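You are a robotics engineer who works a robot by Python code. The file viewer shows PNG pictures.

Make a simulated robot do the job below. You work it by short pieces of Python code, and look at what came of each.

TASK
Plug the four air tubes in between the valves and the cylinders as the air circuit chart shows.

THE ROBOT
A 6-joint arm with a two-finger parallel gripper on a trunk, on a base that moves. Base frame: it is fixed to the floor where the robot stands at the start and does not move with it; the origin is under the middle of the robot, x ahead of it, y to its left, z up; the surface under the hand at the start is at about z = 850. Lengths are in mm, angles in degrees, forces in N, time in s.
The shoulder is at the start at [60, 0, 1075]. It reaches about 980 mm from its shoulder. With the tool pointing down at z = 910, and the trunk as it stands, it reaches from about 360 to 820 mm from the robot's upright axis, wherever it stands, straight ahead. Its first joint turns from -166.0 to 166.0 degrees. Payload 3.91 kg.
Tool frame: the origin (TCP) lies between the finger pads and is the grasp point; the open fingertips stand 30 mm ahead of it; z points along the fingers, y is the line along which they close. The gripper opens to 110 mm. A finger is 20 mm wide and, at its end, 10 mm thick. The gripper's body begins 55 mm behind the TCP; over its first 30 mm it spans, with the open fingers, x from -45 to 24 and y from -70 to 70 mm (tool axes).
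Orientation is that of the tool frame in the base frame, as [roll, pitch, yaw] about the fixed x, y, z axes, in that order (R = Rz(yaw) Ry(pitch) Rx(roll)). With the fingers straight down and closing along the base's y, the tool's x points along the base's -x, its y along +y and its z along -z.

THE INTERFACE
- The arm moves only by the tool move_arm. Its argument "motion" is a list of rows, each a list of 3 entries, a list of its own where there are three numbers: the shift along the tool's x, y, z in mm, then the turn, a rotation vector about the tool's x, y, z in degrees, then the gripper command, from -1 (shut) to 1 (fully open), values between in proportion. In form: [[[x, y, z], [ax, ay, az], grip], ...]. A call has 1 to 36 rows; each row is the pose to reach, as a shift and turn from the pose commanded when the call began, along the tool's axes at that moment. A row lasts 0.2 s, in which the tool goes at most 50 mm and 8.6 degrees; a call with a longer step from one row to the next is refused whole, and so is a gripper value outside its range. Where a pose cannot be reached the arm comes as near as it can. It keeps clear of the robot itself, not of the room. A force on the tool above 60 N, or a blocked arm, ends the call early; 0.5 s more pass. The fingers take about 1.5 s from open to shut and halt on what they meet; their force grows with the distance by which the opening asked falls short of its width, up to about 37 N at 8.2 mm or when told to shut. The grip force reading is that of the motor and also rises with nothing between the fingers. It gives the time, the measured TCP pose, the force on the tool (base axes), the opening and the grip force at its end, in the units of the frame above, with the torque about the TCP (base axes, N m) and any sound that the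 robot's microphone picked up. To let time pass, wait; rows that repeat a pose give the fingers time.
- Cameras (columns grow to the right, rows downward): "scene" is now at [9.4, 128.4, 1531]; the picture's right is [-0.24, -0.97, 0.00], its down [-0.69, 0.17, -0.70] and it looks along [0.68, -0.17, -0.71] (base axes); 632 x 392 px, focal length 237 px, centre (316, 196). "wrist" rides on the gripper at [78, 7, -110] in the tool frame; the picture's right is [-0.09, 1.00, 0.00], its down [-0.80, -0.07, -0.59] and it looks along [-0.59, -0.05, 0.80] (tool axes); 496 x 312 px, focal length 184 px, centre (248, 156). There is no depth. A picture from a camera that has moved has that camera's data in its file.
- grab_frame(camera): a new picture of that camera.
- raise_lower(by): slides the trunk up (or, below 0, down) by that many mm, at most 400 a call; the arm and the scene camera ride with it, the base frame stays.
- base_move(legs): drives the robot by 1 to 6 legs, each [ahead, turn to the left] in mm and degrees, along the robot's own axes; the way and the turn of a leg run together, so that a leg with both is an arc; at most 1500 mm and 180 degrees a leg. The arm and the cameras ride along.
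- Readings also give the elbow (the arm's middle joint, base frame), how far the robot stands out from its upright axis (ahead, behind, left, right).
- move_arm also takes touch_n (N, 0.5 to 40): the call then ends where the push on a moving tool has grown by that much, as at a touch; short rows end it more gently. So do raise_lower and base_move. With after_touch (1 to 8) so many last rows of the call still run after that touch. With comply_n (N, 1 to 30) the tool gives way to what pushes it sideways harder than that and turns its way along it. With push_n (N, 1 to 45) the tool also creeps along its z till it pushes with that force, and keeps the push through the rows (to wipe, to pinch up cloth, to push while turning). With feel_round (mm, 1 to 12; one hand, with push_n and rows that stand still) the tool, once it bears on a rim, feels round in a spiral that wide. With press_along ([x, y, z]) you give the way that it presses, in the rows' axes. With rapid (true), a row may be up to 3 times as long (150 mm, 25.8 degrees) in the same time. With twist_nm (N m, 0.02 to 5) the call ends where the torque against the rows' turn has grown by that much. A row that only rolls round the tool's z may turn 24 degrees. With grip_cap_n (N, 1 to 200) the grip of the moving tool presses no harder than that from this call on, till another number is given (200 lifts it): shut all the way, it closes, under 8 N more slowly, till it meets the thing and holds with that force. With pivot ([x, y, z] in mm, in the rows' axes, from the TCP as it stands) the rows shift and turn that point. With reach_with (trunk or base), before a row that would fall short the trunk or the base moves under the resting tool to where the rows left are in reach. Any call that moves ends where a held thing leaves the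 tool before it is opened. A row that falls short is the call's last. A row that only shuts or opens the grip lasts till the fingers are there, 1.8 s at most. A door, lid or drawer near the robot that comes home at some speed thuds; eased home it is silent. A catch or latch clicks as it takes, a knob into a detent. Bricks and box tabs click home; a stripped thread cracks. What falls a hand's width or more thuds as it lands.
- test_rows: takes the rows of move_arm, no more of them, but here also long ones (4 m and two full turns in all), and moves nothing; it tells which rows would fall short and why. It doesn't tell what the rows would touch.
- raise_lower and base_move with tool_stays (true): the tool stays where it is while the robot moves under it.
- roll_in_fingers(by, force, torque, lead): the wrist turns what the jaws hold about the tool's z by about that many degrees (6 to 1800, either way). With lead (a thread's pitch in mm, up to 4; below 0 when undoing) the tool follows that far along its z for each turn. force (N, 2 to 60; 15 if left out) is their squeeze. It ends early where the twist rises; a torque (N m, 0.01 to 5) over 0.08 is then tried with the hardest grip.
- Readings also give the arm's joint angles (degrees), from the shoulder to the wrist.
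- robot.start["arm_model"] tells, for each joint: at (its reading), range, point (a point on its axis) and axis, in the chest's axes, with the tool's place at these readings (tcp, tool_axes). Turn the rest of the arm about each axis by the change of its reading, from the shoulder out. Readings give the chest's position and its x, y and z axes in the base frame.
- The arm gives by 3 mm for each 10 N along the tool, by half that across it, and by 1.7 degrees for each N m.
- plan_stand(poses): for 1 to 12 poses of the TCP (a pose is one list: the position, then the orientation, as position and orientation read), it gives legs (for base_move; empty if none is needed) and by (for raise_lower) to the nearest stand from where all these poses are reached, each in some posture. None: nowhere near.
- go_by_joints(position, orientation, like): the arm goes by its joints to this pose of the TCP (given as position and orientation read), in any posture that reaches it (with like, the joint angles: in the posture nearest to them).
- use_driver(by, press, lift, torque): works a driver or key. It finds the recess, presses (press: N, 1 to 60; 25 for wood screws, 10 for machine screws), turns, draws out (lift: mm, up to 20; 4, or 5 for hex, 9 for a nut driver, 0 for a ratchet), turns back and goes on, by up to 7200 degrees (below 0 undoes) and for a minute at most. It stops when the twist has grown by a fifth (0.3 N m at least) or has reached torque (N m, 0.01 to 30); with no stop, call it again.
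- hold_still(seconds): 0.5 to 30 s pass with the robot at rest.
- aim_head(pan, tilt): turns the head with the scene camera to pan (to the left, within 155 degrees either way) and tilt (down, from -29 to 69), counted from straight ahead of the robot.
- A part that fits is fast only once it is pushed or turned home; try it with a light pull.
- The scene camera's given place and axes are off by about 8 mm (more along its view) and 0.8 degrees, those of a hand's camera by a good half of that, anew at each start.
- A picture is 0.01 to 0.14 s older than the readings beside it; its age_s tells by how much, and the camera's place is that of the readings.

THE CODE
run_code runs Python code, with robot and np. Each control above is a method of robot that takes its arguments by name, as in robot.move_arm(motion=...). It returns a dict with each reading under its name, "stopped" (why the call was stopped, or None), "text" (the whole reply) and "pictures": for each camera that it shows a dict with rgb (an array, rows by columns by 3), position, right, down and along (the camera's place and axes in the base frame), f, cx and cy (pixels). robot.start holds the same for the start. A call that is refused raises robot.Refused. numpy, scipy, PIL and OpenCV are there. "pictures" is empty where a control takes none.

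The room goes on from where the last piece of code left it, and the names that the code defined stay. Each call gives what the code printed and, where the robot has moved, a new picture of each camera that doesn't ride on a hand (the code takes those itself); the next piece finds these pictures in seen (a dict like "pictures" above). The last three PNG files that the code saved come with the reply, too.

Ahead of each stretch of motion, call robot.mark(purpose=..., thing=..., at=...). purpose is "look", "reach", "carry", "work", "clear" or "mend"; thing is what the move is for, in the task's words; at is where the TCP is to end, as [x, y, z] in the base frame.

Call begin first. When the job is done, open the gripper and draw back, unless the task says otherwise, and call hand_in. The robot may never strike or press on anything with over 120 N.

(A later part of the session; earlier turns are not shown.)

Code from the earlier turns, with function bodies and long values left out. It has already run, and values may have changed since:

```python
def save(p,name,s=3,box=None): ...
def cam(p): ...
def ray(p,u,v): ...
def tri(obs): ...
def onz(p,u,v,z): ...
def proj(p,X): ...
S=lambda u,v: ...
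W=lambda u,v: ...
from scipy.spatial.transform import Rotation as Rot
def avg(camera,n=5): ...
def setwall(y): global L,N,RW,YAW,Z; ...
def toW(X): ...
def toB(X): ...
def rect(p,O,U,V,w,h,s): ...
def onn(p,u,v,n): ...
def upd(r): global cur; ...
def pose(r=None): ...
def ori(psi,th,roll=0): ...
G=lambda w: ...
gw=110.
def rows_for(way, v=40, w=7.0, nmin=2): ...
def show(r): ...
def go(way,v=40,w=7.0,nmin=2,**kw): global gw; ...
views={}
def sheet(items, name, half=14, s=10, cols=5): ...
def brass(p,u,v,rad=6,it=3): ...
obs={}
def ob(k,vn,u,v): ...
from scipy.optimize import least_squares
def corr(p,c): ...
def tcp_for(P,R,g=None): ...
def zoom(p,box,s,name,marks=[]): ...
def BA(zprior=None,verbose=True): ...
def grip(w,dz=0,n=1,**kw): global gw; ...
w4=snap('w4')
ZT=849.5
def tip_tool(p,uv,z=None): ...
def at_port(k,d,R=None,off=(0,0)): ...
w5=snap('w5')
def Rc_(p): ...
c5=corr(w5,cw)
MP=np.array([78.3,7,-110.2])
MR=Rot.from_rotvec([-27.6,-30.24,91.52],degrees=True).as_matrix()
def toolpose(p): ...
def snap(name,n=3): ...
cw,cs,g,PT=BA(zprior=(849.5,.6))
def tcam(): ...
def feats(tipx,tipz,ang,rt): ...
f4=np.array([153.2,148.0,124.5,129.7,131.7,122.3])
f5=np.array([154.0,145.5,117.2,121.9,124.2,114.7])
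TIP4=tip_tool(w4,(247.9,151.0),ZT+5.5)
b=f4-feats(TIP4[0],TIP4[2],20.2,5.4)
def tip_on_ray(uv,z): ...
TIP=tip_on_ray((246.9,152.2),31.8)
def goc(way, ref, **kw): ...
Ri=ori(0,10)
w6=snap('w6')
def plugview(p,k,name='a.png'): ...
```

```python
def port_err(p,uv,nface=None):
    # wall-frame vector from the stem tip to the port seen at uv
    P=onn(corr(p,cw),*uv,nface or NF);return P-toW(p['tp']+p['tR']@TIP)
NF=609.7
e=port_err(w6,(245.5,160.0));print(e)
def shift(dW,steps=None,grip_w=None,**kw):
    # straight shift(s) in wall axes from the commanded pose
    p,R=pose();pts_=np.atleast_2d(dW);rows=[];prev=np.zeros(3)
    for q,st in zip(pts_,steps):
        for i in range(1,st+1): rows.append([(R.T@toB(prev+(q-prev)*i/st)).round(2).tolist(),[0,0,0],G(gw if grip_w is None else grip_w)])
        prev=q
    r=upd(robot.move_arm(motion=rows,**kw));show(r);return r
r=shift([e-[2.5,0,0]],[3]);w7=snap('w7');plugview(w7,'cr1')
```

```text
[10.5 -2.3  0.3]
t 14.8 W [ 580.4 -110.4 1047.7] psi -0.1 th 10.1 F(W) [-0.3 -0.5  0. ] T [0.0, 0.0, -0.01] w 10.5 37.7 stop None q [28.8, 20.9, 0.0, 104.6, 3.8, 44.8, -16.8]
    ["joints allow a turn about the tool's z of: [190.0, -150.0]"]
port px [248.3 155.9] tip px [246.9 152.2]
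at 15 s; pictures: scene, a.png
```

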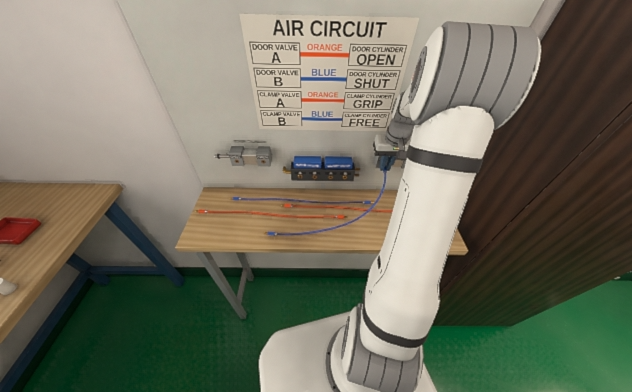

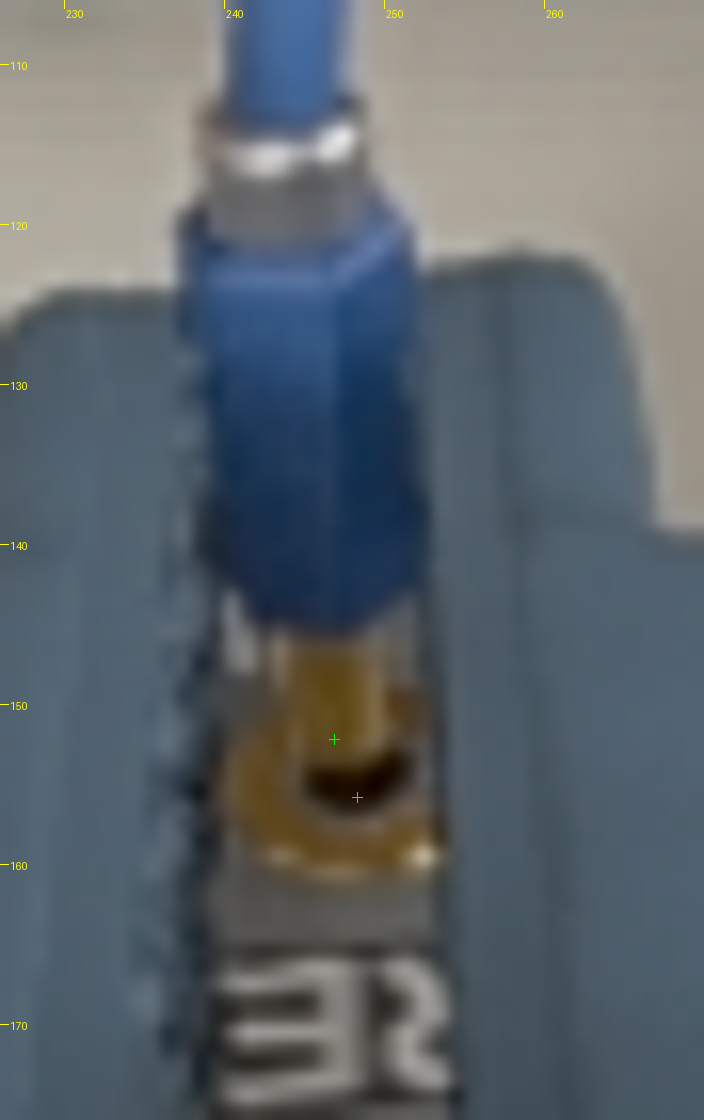

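```python
TIP=tip_on_ray((246.7,152.2),31.8)
e=port_err(w7,(248.3,154.6));print(e)
robot.mark(purpose='work',thing='blue tube plug into clamp cylinder FREE port',at=(pose()[0]+toB(e+[11,0,0])).tolist())
r=shift([e-[1.5,0,0],e+[13,0,0]],[2,8],touch_n=8);print(r['text']);w8=snap('w8');plugview(w8,'cr1')
```

```text
[2.7 1.3 0.7]
t 17.2 W [ 587.2 -107.6 1050.5] psi -0.0 th 9.7 F(W) [-1.7 -1.6  2.5] T [-0.06, 0.0, -0.01] w 10.4 37.3 stop stopped in row 10: the force on the tool changed by as much as was asked; the commanded pose now lies on the row's line, as far along as the tool got q [28.3, 22.0, 0.0, 102.5, 3.4, 46.2, -16.1]
    ["joints allow a turn about the tool's z of: [180.0, -150.0]", "stopped in row 10: the force on the tool changed by as much as was asked; the commanded pose now lies on the row's line, as far along as the tool got"]
time_s: 17.2
position: [542.0, -250.3, 1050.5]
orientation: [179.7, 9.7, 165.6]
ft_force: [-2.0, -1.1, 2.5]
wrist_torque: [-0.06, 0.0, -0.01]
grip_width: 10.4
finger_force: 37.3
joint angles: [28.3, 22.0, 0.0, 102.5, 3.4, 46.2, -16.1]
elbow: [223.9, -88.4, 1430.1]
joints allow a turn about the tool's z of: [180.0, -150.0]
trunk travel left (down, up): [-500.0, 110.0]
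robot x, y, heading: [1.6, -0.1, 0.2]
stands out: [581.0, 260.0, 263.0, 309.0]
chest position: [0.1, -0.3, 1074.7]
chest axes: [[1.0, 0.0, 0.0002], [0.0, 1.0, -0.0001], [-0.0002, 0.0001, 1.0]]
head pan, tilt: [-14.1, 45.3]
stopped in row 10: the force on the tool changed by as much as was asked; the commanded pose now lies on the row's line, as far along as the tool got
port px [248.1 147.6] tip px [246.7 152.2]
at 17 s; pictures: scene, a.png
```

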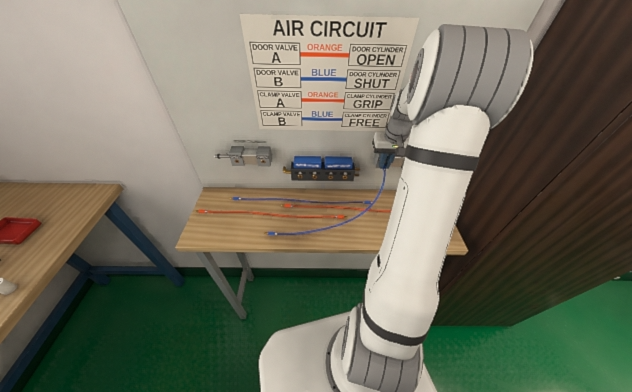

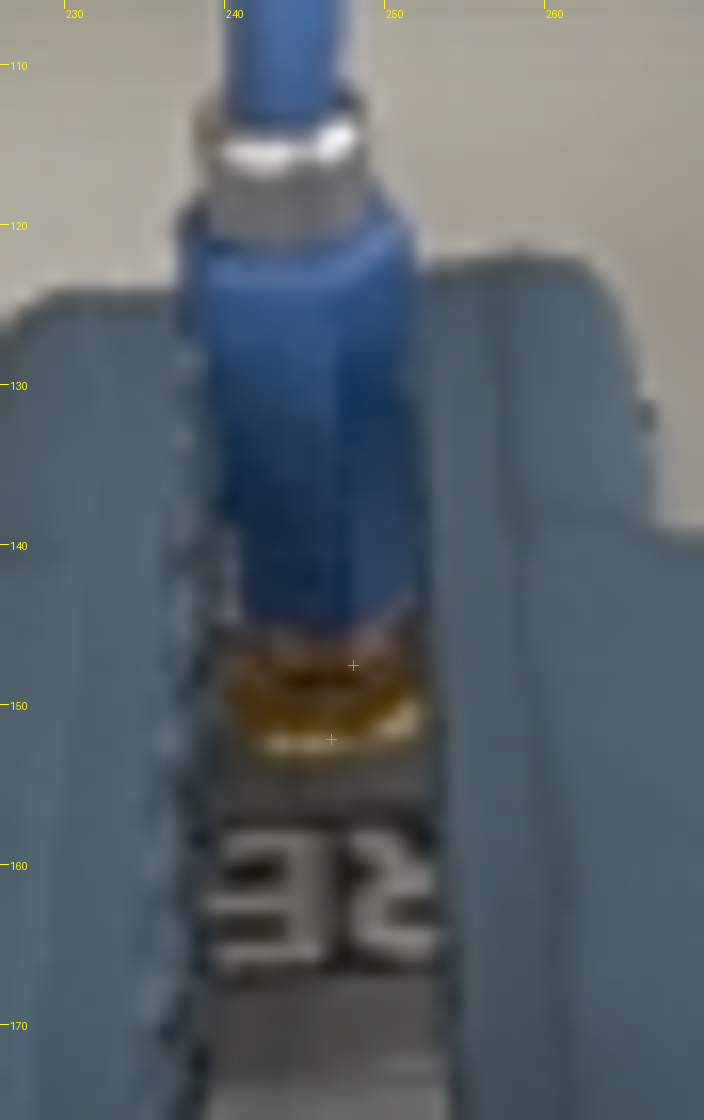

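```python
r=shift([[10,-0.3,0.4]],[8],touch_n=22);w9=snap('w9');plugview(w9,'cr1')
```

```text
t 19.2 W [ 595.2 -107.7 1051.5] psi -0.0 th 9.1 F(W) [-14.    1.7   0.9] T [0.16, 0.43, 0.06] w 10.4 36.9 stop None q [28.2, 23.1, 0.0, 100.8, 3.3, 47.4, -15.9]
    ["joints allow a turn about the tool's z of: [180.0, -150.0]", 'heard: snap']
port px [248.3 142. ] tip px [246.7 152.2]
at 19 s; pictures: scene, a.png
```

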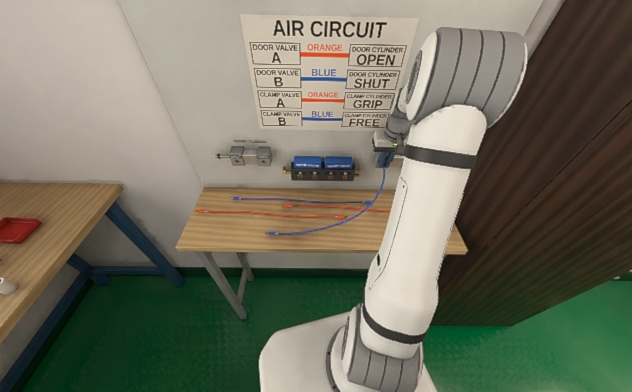

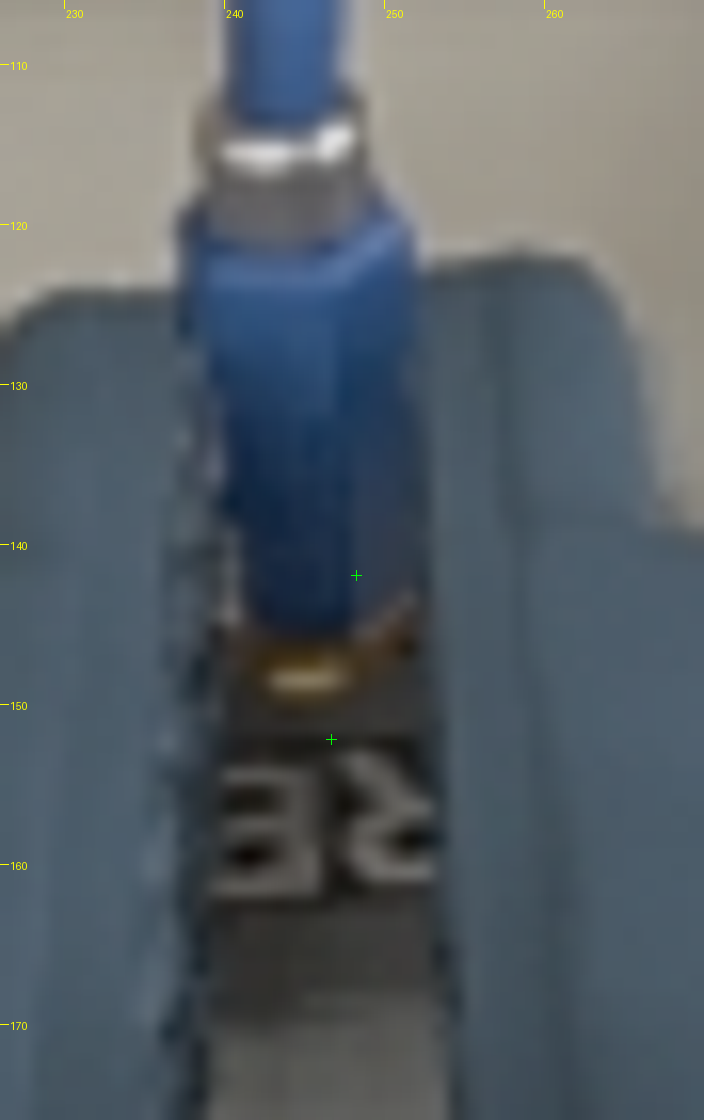

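```python
r=shift([[-4.5,0,0],[-4.5,0,0]],[3,2]);w10=snap('w10');plugview(w10,'cr1')
```

```text
t 20.2 W [ 594.9 -107.6 1051.2] psi 0.0 th 9.8 F(W) [-3.4  1.8 -0.3] T [0.14, 0.16, 0.06] w 10.4 37.1 stop None q [28.3, 22.6, 0.0, 101.6, 3.6, 46.4, -16.3]
    ['mean force: [-3.02, 2.07, 0.74]', "joints allow a turn about the tool's z of: [180.0, -150.0]"]
port px [246.  143.5] tip px [246.7 152.2]
at 20 s; pictures: scene, a.png
```

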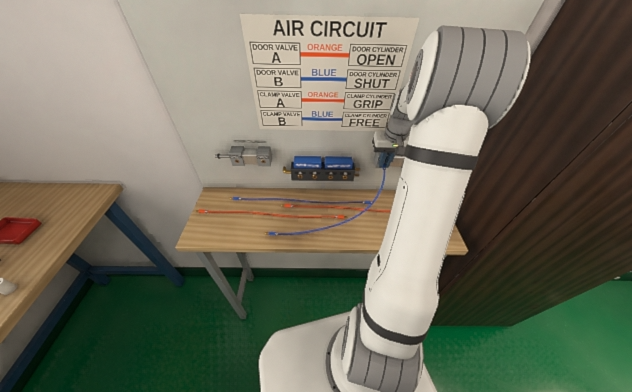

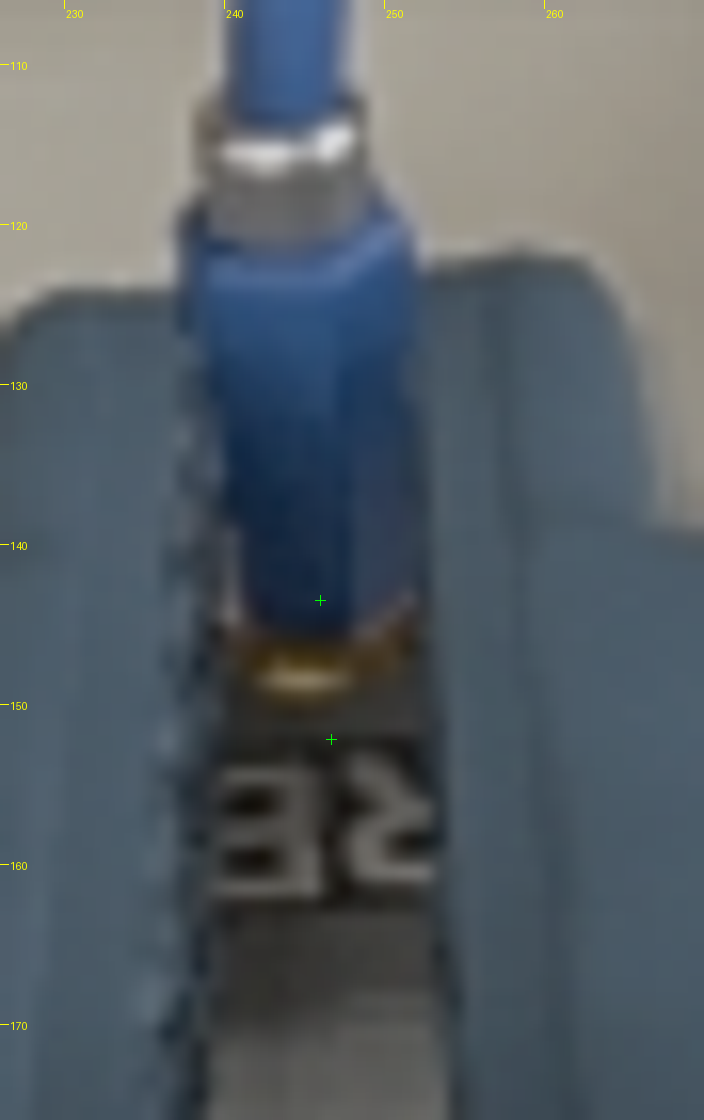

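```python
r=shift([[-4,-.5,0],[-4,-.5,0]],[2,2]);w10=snap('w10');plugview(w10,'cr1')
sc=seen['scene'];
def scn(box=(180,130,440,260),s=5,name='b.png'):
    p=avg('scene',3);save(p,name,s,box);return p
sc=scn();cs_=corr(sc,cs)
print(toW(onz(cs_,272,234,855)))
```

```text
t 21.1 W [ 593.8 -108.9 1050.5] psi 0.1 th 10.4 F(W) [4.9 1.8 0.9] T [0.05, -0.07, 0.05] w 10.4 36.6 stop None q [28.4, 22.2, 0.0, 102.2, 3.8, 45.7, -16.5]
    ['mean force: [5.04, 1.31, 0.55]', "joints allow a turn about the tool's z of: [180.0, -150.0]"]
port px [248.  143.2] tip px [246.7 152.2]
[428.6 269.8 855. ]
at 21 s; pictures: scene, a.png, b.png
```

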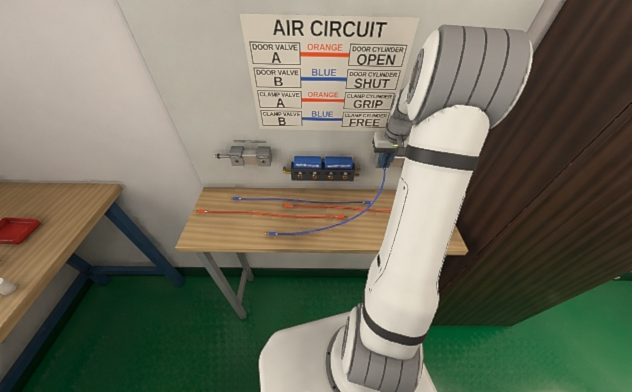

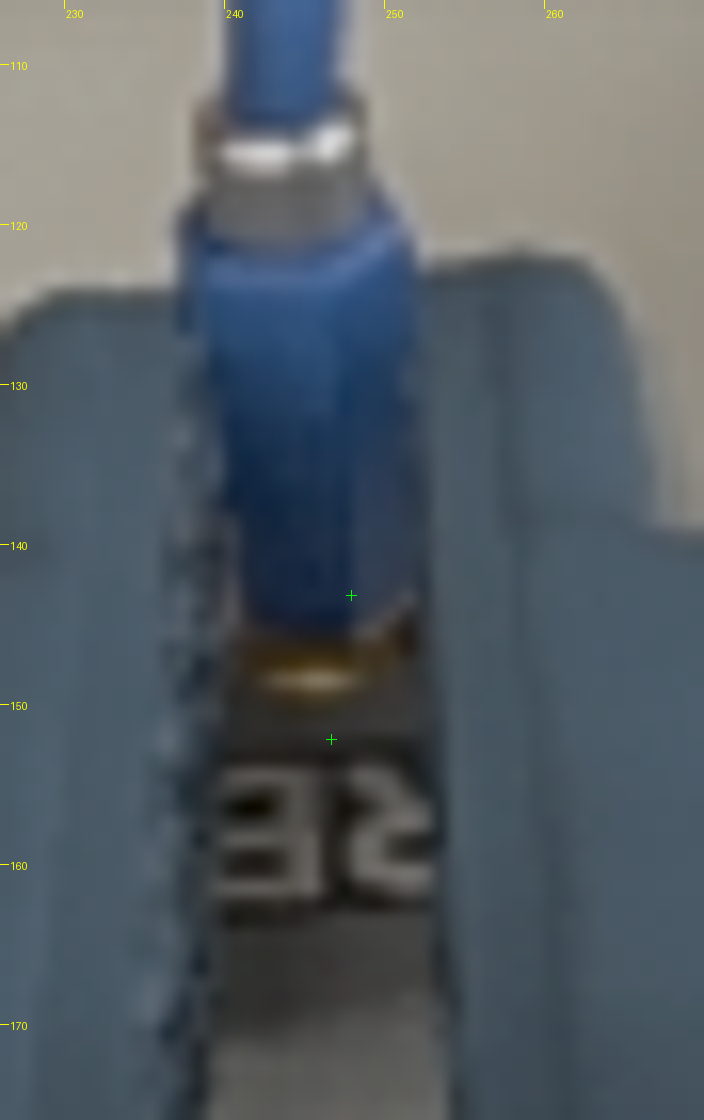

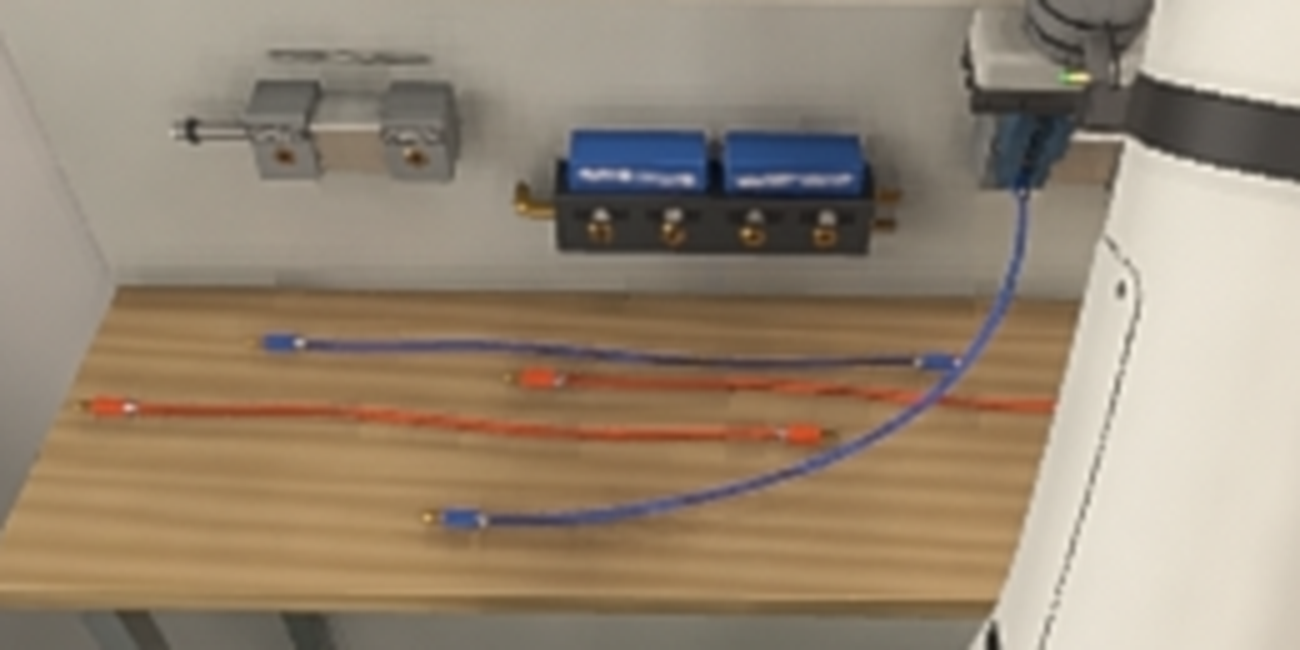

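```python
tip=onz(cs_,265.2,233.6,855);col=onz(cs_,276.6,234,855);print(toW(tip),toW(col))
def heading(tip,col):
    a=toW(tip-col);return np.degrees(np.arctan2(a[1],a[0]))
def grasp_pose(tip,psi,th=21,back=24.5,clear=0.3):
    R=ori(psi,th);a=N*np.cos(np.radians(psi))+L*np.sin(np.radians(psi))
    P=tip-back*a;t=np.radians(th)
    d=(5.5-clear-10*np.sin(t))/np.cos(t);P[2]=ZT+5.5
    return P-R@[0,0,30-d],R,a
psi=heading(tip,col);print(psi)
T,Rg,a=grasp_pose(tip,psi)
robot.mark(purpose='clear',thing='blue tube plug in FREE port',at=(pose()[0]+35*Z-15*N).tolist())
r=shift([[2,0,0]],[1],grip_w=28);gw=28
p0,R0=pose()
way=[(p0+38*Z-14*N,R0,28),(toB([520,20,1075]),ori(25,17),30),(toB([445,200,990]),ori(psi-15,21),32),(T+38*Z-8*a,Rg,32)]
print(robot.test_rows(motion=rows_for(way))['text'])
robot.mark(purpose='reach',thing='blue tube, free plug',at=T.tolist())
r=go(way);w11=snap('w11');save(w11,'a.png',3)
```

```text
[429.8 293.2 855. ] [428.8 254.2 855. ]
88.54221445784512
t 21.8 W [ 593.4 -109.4 1050.4] psi 0.1 th 9.9 F(W) [ 0.4  0.1 -0.6] T [-0.01, -0.01, 0.0] w 28.6 0.1 stop None q [28.4, 22.4, 0.0, 101.8, 3.6, 46.2, -16.4]
    ["joints allow a turn about the tool's z of: [180.0, -150.0]"]
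every row is in reach
t 25.5 W [428.4 251.1 919.4] psi 88.5 th 20.7 F(W) [-0.   0.2 -0.5] T [0.0, 0.01, 0.0] w 31.4 0.1 stop None q [-9.5, 24.7, 0.0, 128.4, 47.9, 25.4, -108.0]
    ["joints allow a turn about the tool's z of: [280.0, -60.0]"]
at 26 s; pictures: scene, a.png
```

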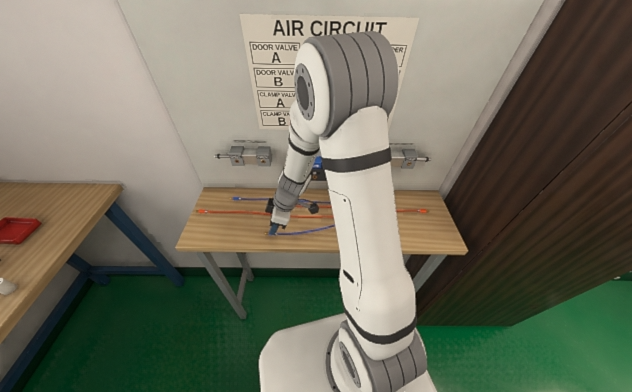

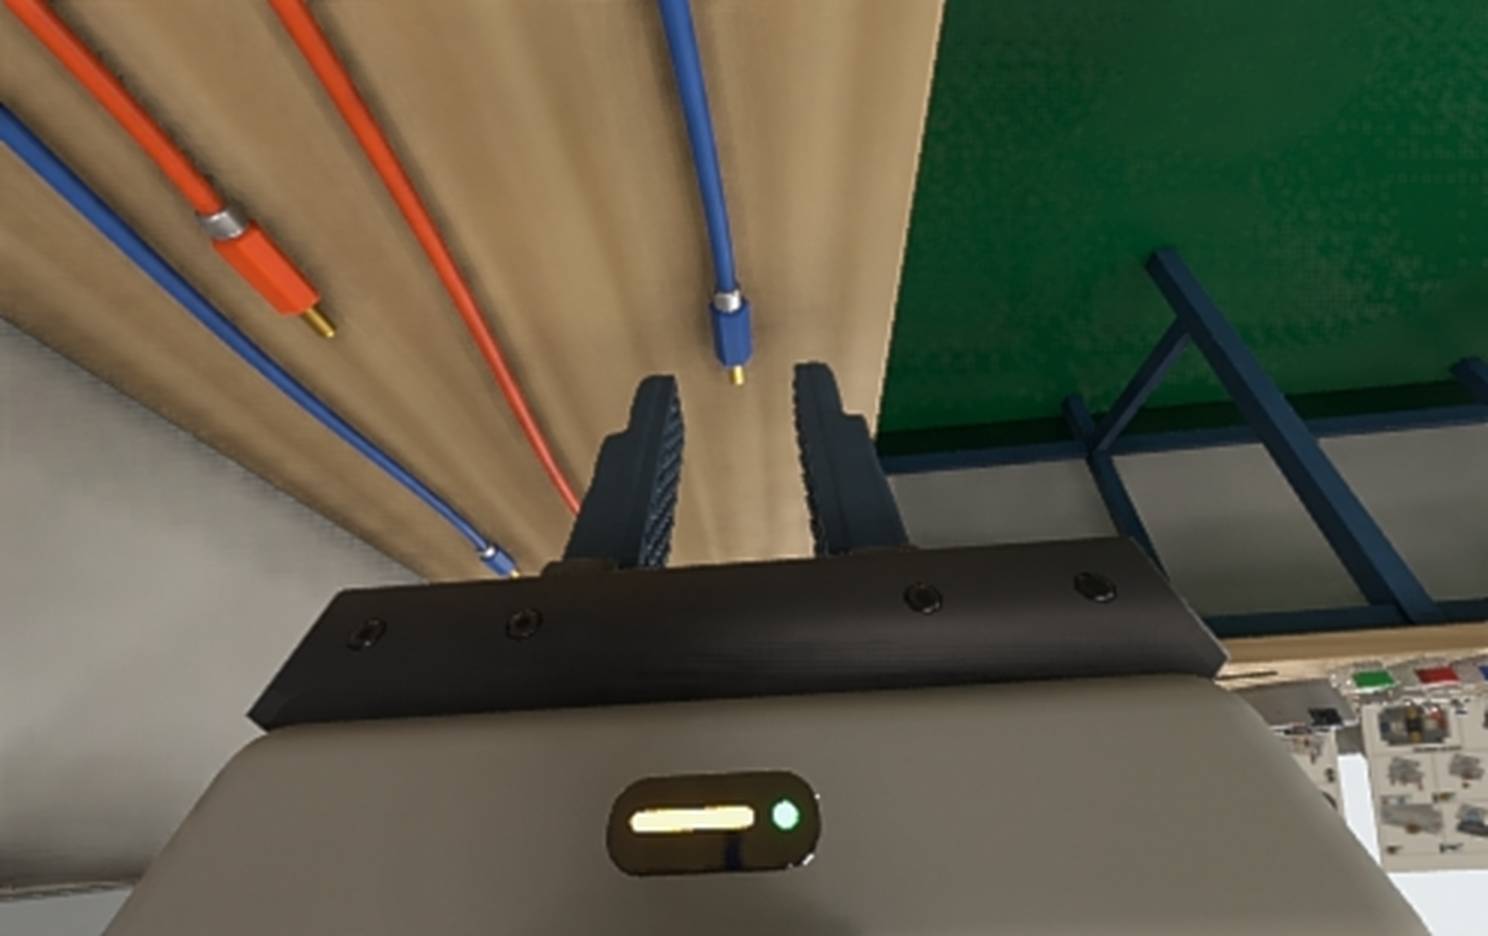

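```python
zoom(w11,(225,85,265,135),20,'a.png')
c=corr(w11,cw)
for nm,uv in dict(tip=(246.0,126.9),col=(242.3,98.5),o2t=(110,110.3),o2c=(73.5,73.5),b2c=(163,184)).items(): print(nm,toW(onz(c,*uv,ZT+5.5)))
print(toW(w11['tp']),toW(w11['rp']))
```

```text
tip [430.4 294.5 855. ]
col [429.5 254.6 855. ]
o2t [557.7 251.2 855. ]
o2c [557.8 212.1 855. ]
b2c [590.9 420.8 855. ]
[428.1 251.6 919.1] [428.4 251.1 919.4]
at 26 s; pictures: a.png
```

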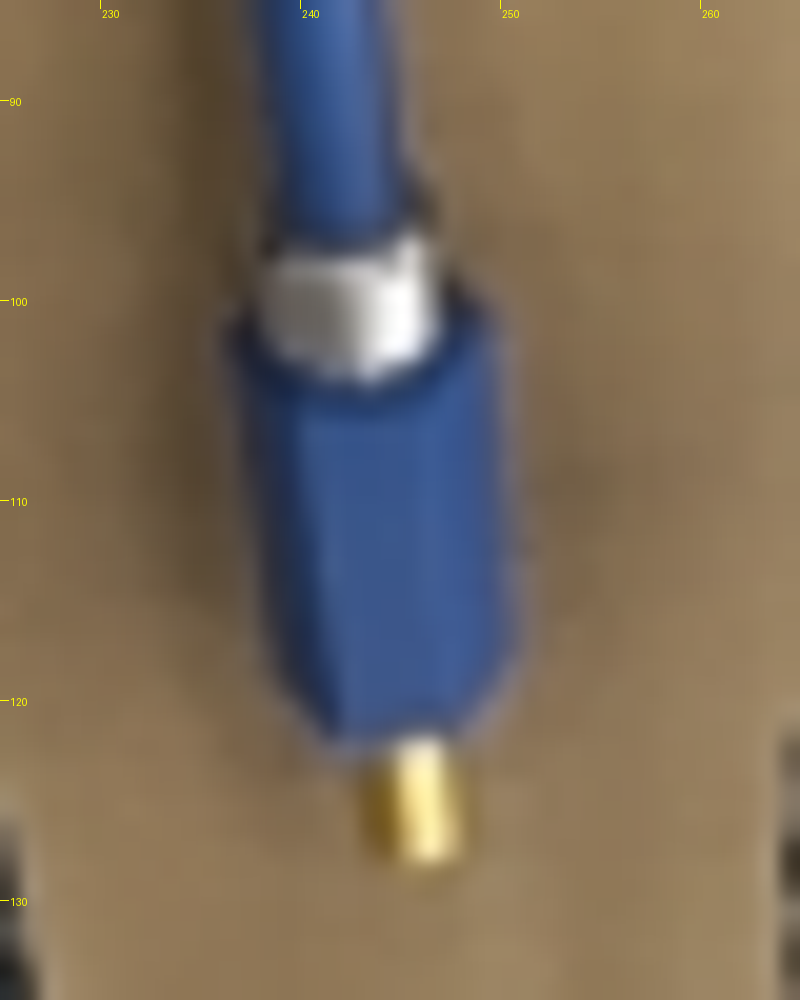

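```python
def pick(p,tipuv,coluv,th=21,back=25,opening=28,psi=None):
    c=corr(p,cw);tip=onz(c,*tipuv,ZT+5.5);col=onz(c,*coluv,ZT+5.5)
    psi=heading(tip,col) if psi is None else psi
    T,Rg,a=grasp_pose(tip,psi,th,back);print('psi',psi,'T',toW(T))
    r=goc([(T+8*Z,Rg,opening),(T-3*Z,Rg,opening)],p,v=6,touch_n=2.5)
    return r
r=pick(w11,(246.0,126.7),(242.3,98.5))
r=grip(0);w12=snap('w12');plugview(w12,'v4')
```

```text
psi 88.66397073178001 T [429.6 259.  881.4]
t 28.0 W [430.2 257.2 881.8] psi 88.4 th 21.2 F(W) [0.7 0.3 1.1] T [0.02, -0.03, 0.0] w 28.4 0.0 stop stopped in row 8: the force on the tool changed by as much as was asked; the commanded pose now lies on the row's line, as far along as the tool got q [-10.2, 30.1, 0.0, 127.9, 58.1, 22.4, -118.3]
    ["joints allow a turn about the tool's z of: [290.0, -50.0]", "stopped in row 8: the force on the tool changed by as much as was asked; the commanded pose now lies on the row's line, as far along as the tool got"]
t 28.7 W [430.4 257.  881.8] psi 88.4 th 21.1 F(W) [ 1.1 -0.  -0.1] T [0.01, -0.01, 0.02] w 11.7 37.2 stop None q [-10.2, 30.1, 0.0, 127.9, 58.0, 22.4, -118.2]
    ['mean force: [0.29, -0.03, 0.97]', "joints allow a turn about the tool's z of: [290.0, -50.0]"]
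port px [625.9 250.9] tip px [246.7 152.2]
at 29 s; pictures: scene, a.png
```

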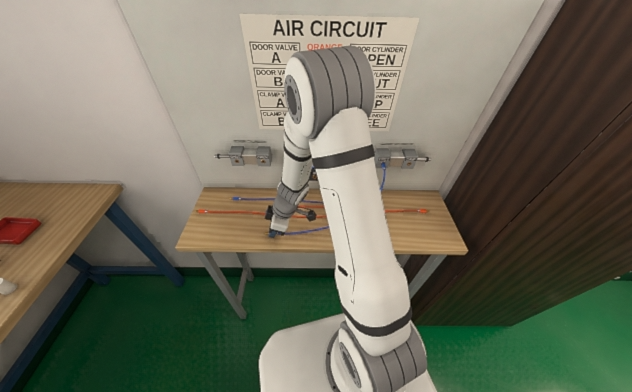

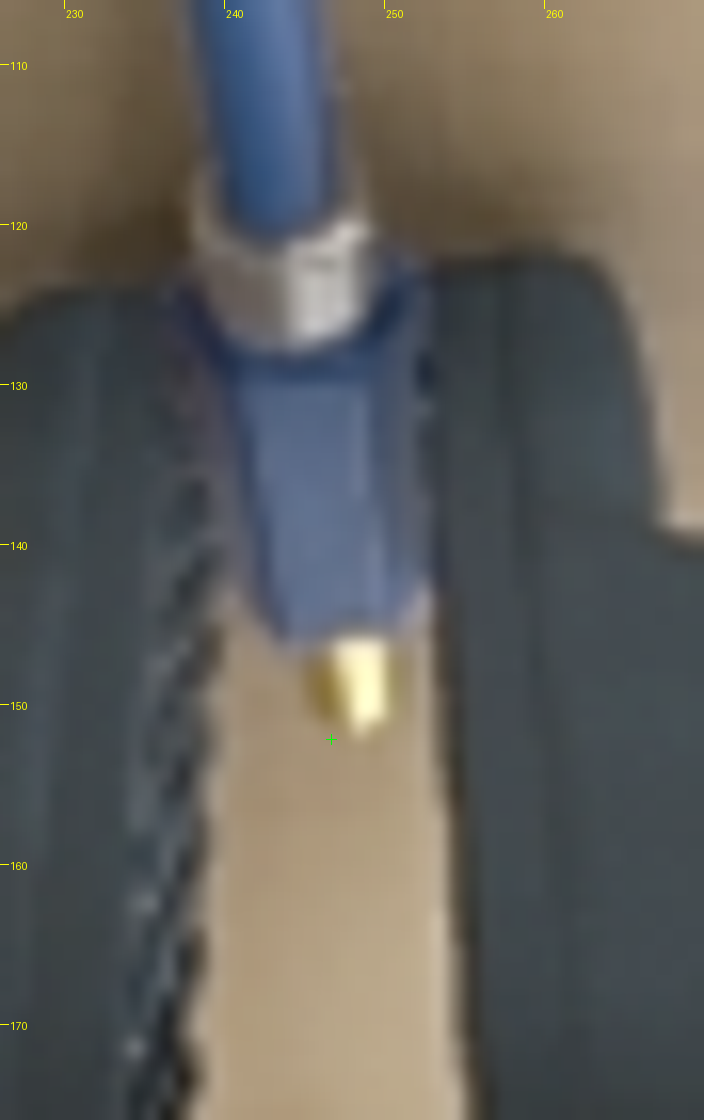

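```python
TIP=tip_tool(w12,(248.1,149.7));print(TIP)
Ri=ori(0,17)
robot.mark(purpose='carry',thing='blue tube plug to clamp valve port B',at=at_port('v4',-10).tolist())
p0=w12['tp']
way=[(p0+40*Z-12*L+4*N,ori(80,21),0),(toB([470,125,975]),ori(38,19),0),(at_port('v4',25),Ri,0)]
r=goc(way,w12,v=32,w=6.5);w13=snap('w13');save(w13,'b.png',3);plugview(w13,'v4')
```

```text
[-21.9   0.4  36.6]
t 32.4 W [555.6  18.2 979.3] psi -0.0 th 17.1 F(W) [ 0.5 -0.4  0. ] T [-0.02, -0.01, -0.03] w 11.7 37.6 stop None q [14.0, 20.1, 0.0, 120.3, 0.0, 22.5, 0.5]
    ["joints allow a turn about the tool's z of: [170.0, -170.0]"]
port px [248.1 164.8] tip px [248.1 149.7]
at 32 s; pictures: scene, b.png, a.png
```

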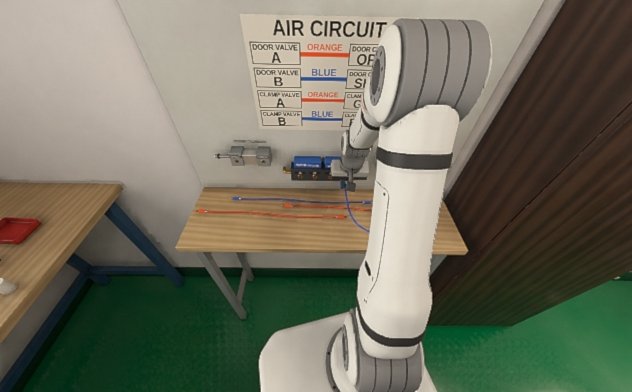

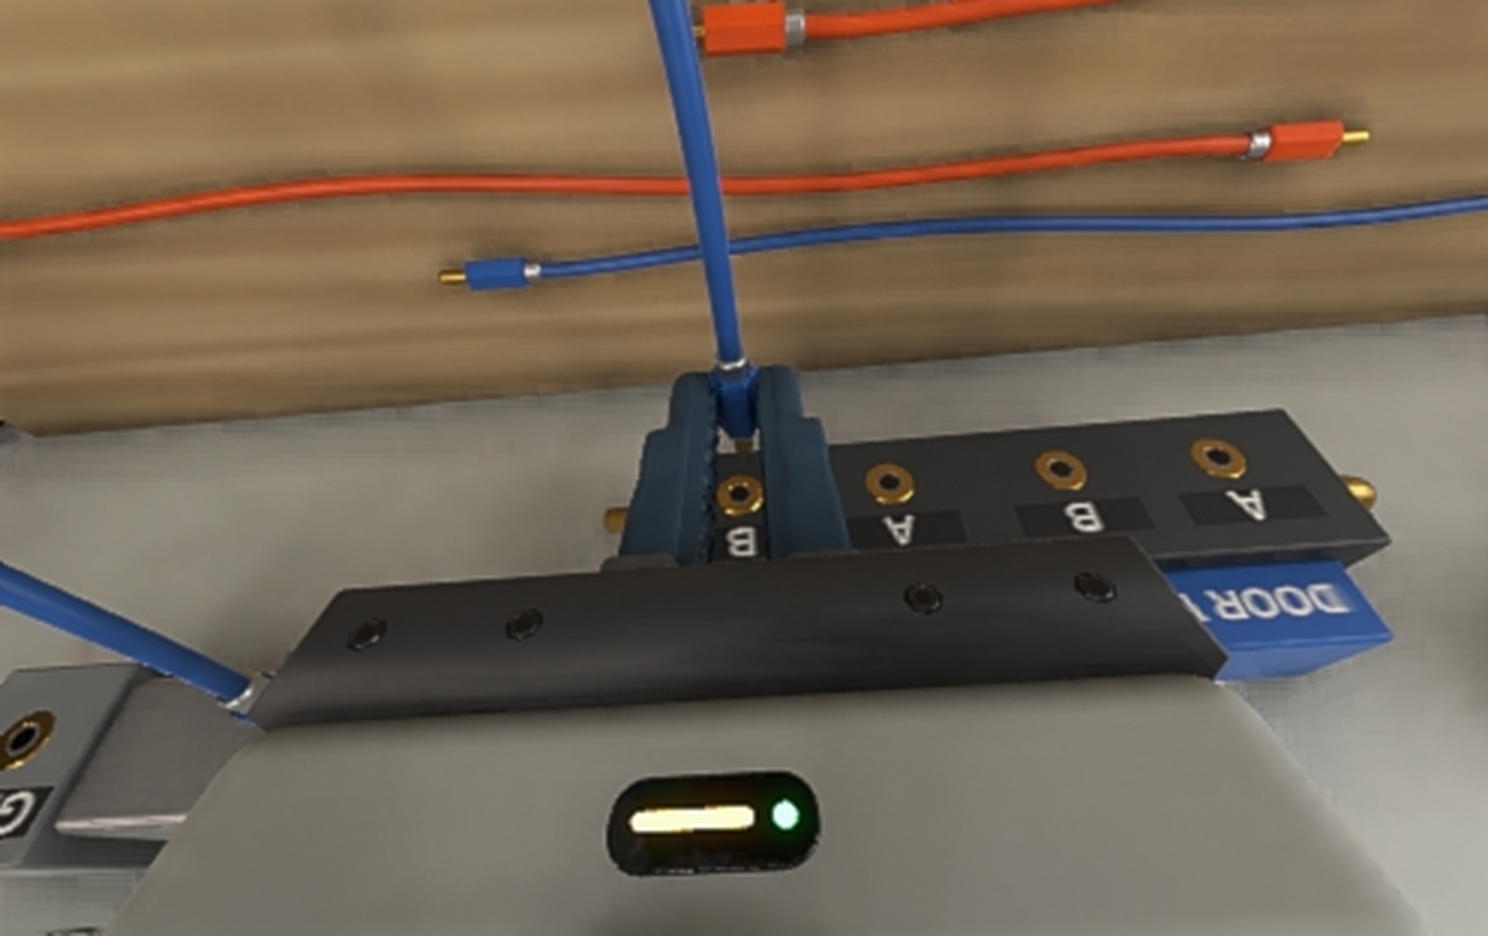

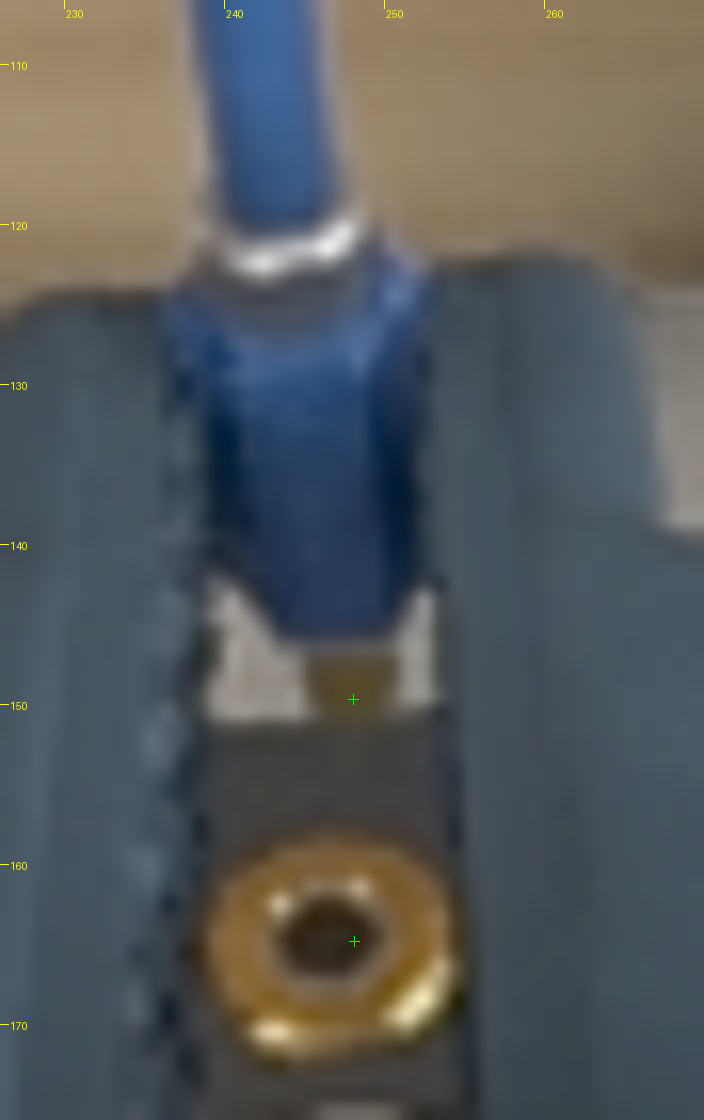

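```python
def plug_yaw(coluv,alpha):
    a=np.radians(alpha);C=TIP-41*np.array([-np.cos(a),0,np.sin(a)]);Cc=tip_on_ray(coluv,C[2])
    return np.degrees(np.arctan2(TIP[1]-Cc[1],41)),Cc
TIP=tip_on_ray((248.0,149.5),36.6);print(TIP,plug_yaw((243.7,118),21))
def to_mouth(p,uv,R2,d=2.5,v=8,**kw):
    P=toB(onn(corr(p,cw),*uv,NF));print('port',toW(P))
    return goc([(P-d*N-R2@TIP,R2,0)],p,v=v,w=3,**kw)
yw=plug_yaw((243.7,118),21)[0]
r=to_mouth(w13,(246.6,164.5),ori(-yw,21));w14=snap('w14');plugview(w14,'v4')
```

```text
[-21.7   0.3  36.6] (np.float64(0.19903905519094234), array([18.3,  0.2, 21.9]))
port [609.7  15.2 954.9]
t 33.4 W [571.1  13.9 981.8] psi -0.2 th 21.2 F(W) [-0.5 -0.2  0.3] T [-0.03, 0.03, -0.01] w 11.7 36.9 stop None q [14.6, 20.6, 0.0, 120.0, 0.6, 18.1, -0.7]
    ["joints allow a turn about the tool's z of: [170.0, -170.0]"]
port px [250.9 150.9] tip px [248.  149.5]
at 33 s; pictures: scene, a.png
```

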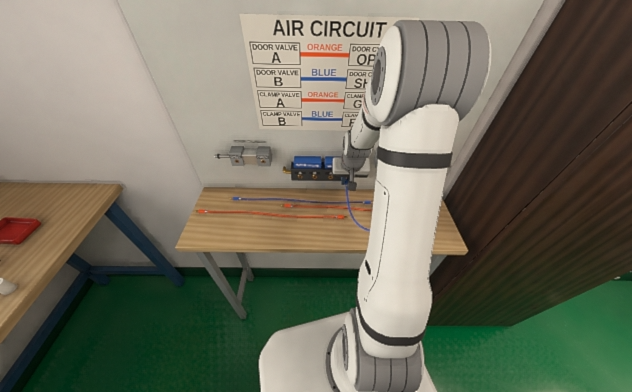

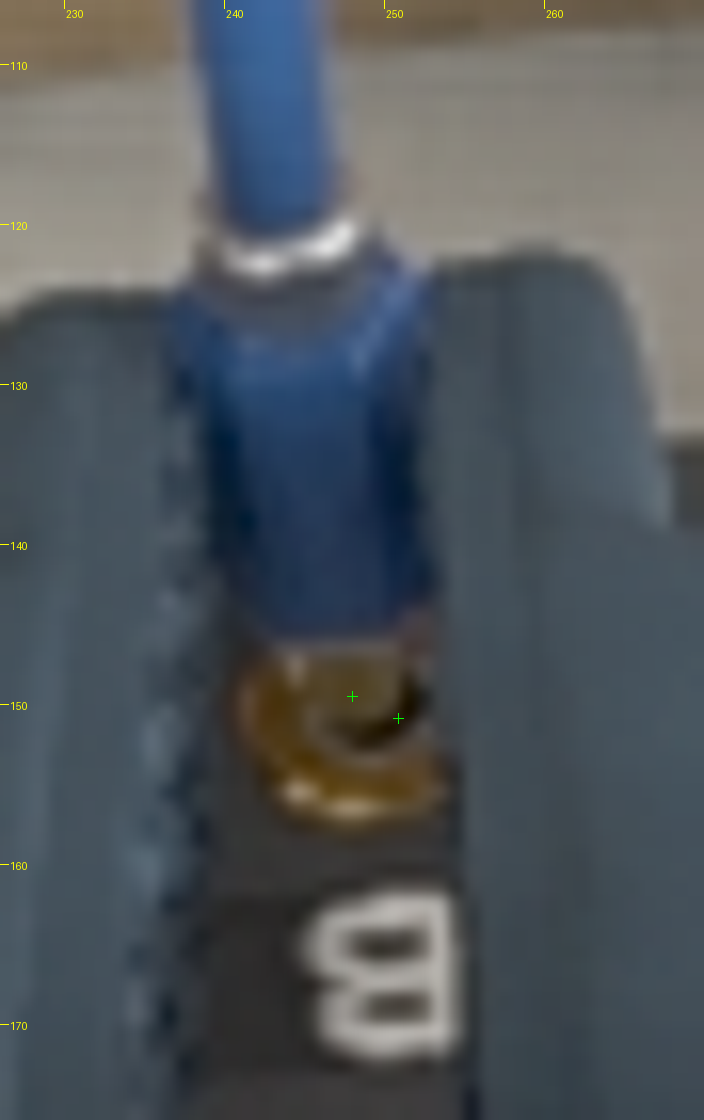

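```python
def insert(p,uv,thing):
    e=port_err(p,uv);print('err',e)
    robot.mark(purpose='work',thing=thing,at=(pose()[0]+toB(e+[11,0,0])).tolist())
    r=shift([e-[min(1.5,e[0]/2),0,0],e+[5,0,0]],[1,3],touch_n=6)
    if r['stopped'] or toW(r['ft_force'])[0]<-4: print('did not enter freely');return False
    r=shift([[13.5,0,0]],[7],touch_n=24)
    if 'snap' not in r['text']: print('no snap');return False
    f=-toW(r['ft_force'])[0];b=(f+6)/2.3
    r=shift([[-b,0,0],[-b,0,0]],[3,2]);return True
ok=insert(w14,(249.1,150.0),'blue tube plug into clamp valve port B');w15=snap('w15');plugview(w15,'v4');sc=scn()
```

```text
err [ 3.4  0.9 -1.6]
t 34.5 W [580.1  15.  981.9] psi 0.1 th 21.0 F(W) [-3.1  1.8  0.8] T [0.06, 0.04, 0.08] w 11.7 37.1 stop None q [14.5, 21.6, 0.0, 118.6, 0.9, 18.7, -0.9]
    ["joints allow a turn about the tool's z of: [170.0, -170.0]"]
t 36.3 W [590.6  15.7 981.2] psi 0.1 th 20.5 F(W) [-10.8   2.7   0.1] T [0.13, 0.22, 0.03] w 11.7 37.7 stop None q [14.5, 23.0, 0.0, 116.3, 0.9, 20.3, -0.9]
    ["joints allow a turn about the tool's z of: [170.0, -170.0]", 'heard: snap']
t 37.3 W [590.2  15.7 980.9] psi 0.0 th 21.2 F(W) [ 3.   3.1 -2.7] T [0.06, 0.01, 0.06] w 11.7 37.2 stop None q [14.5, 22.5, 0.0, 117.2, 1.0, 19.0, -1.0]
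    ['mean force: [3.98, 1.42, -3.04]', "joints allow a turn about the tool's z of: [170.0, -170.0]"]
port px [248.3 143.3] tip px [248.  149.5]
at 37 s; pictures: scene, a.png, b.png
```

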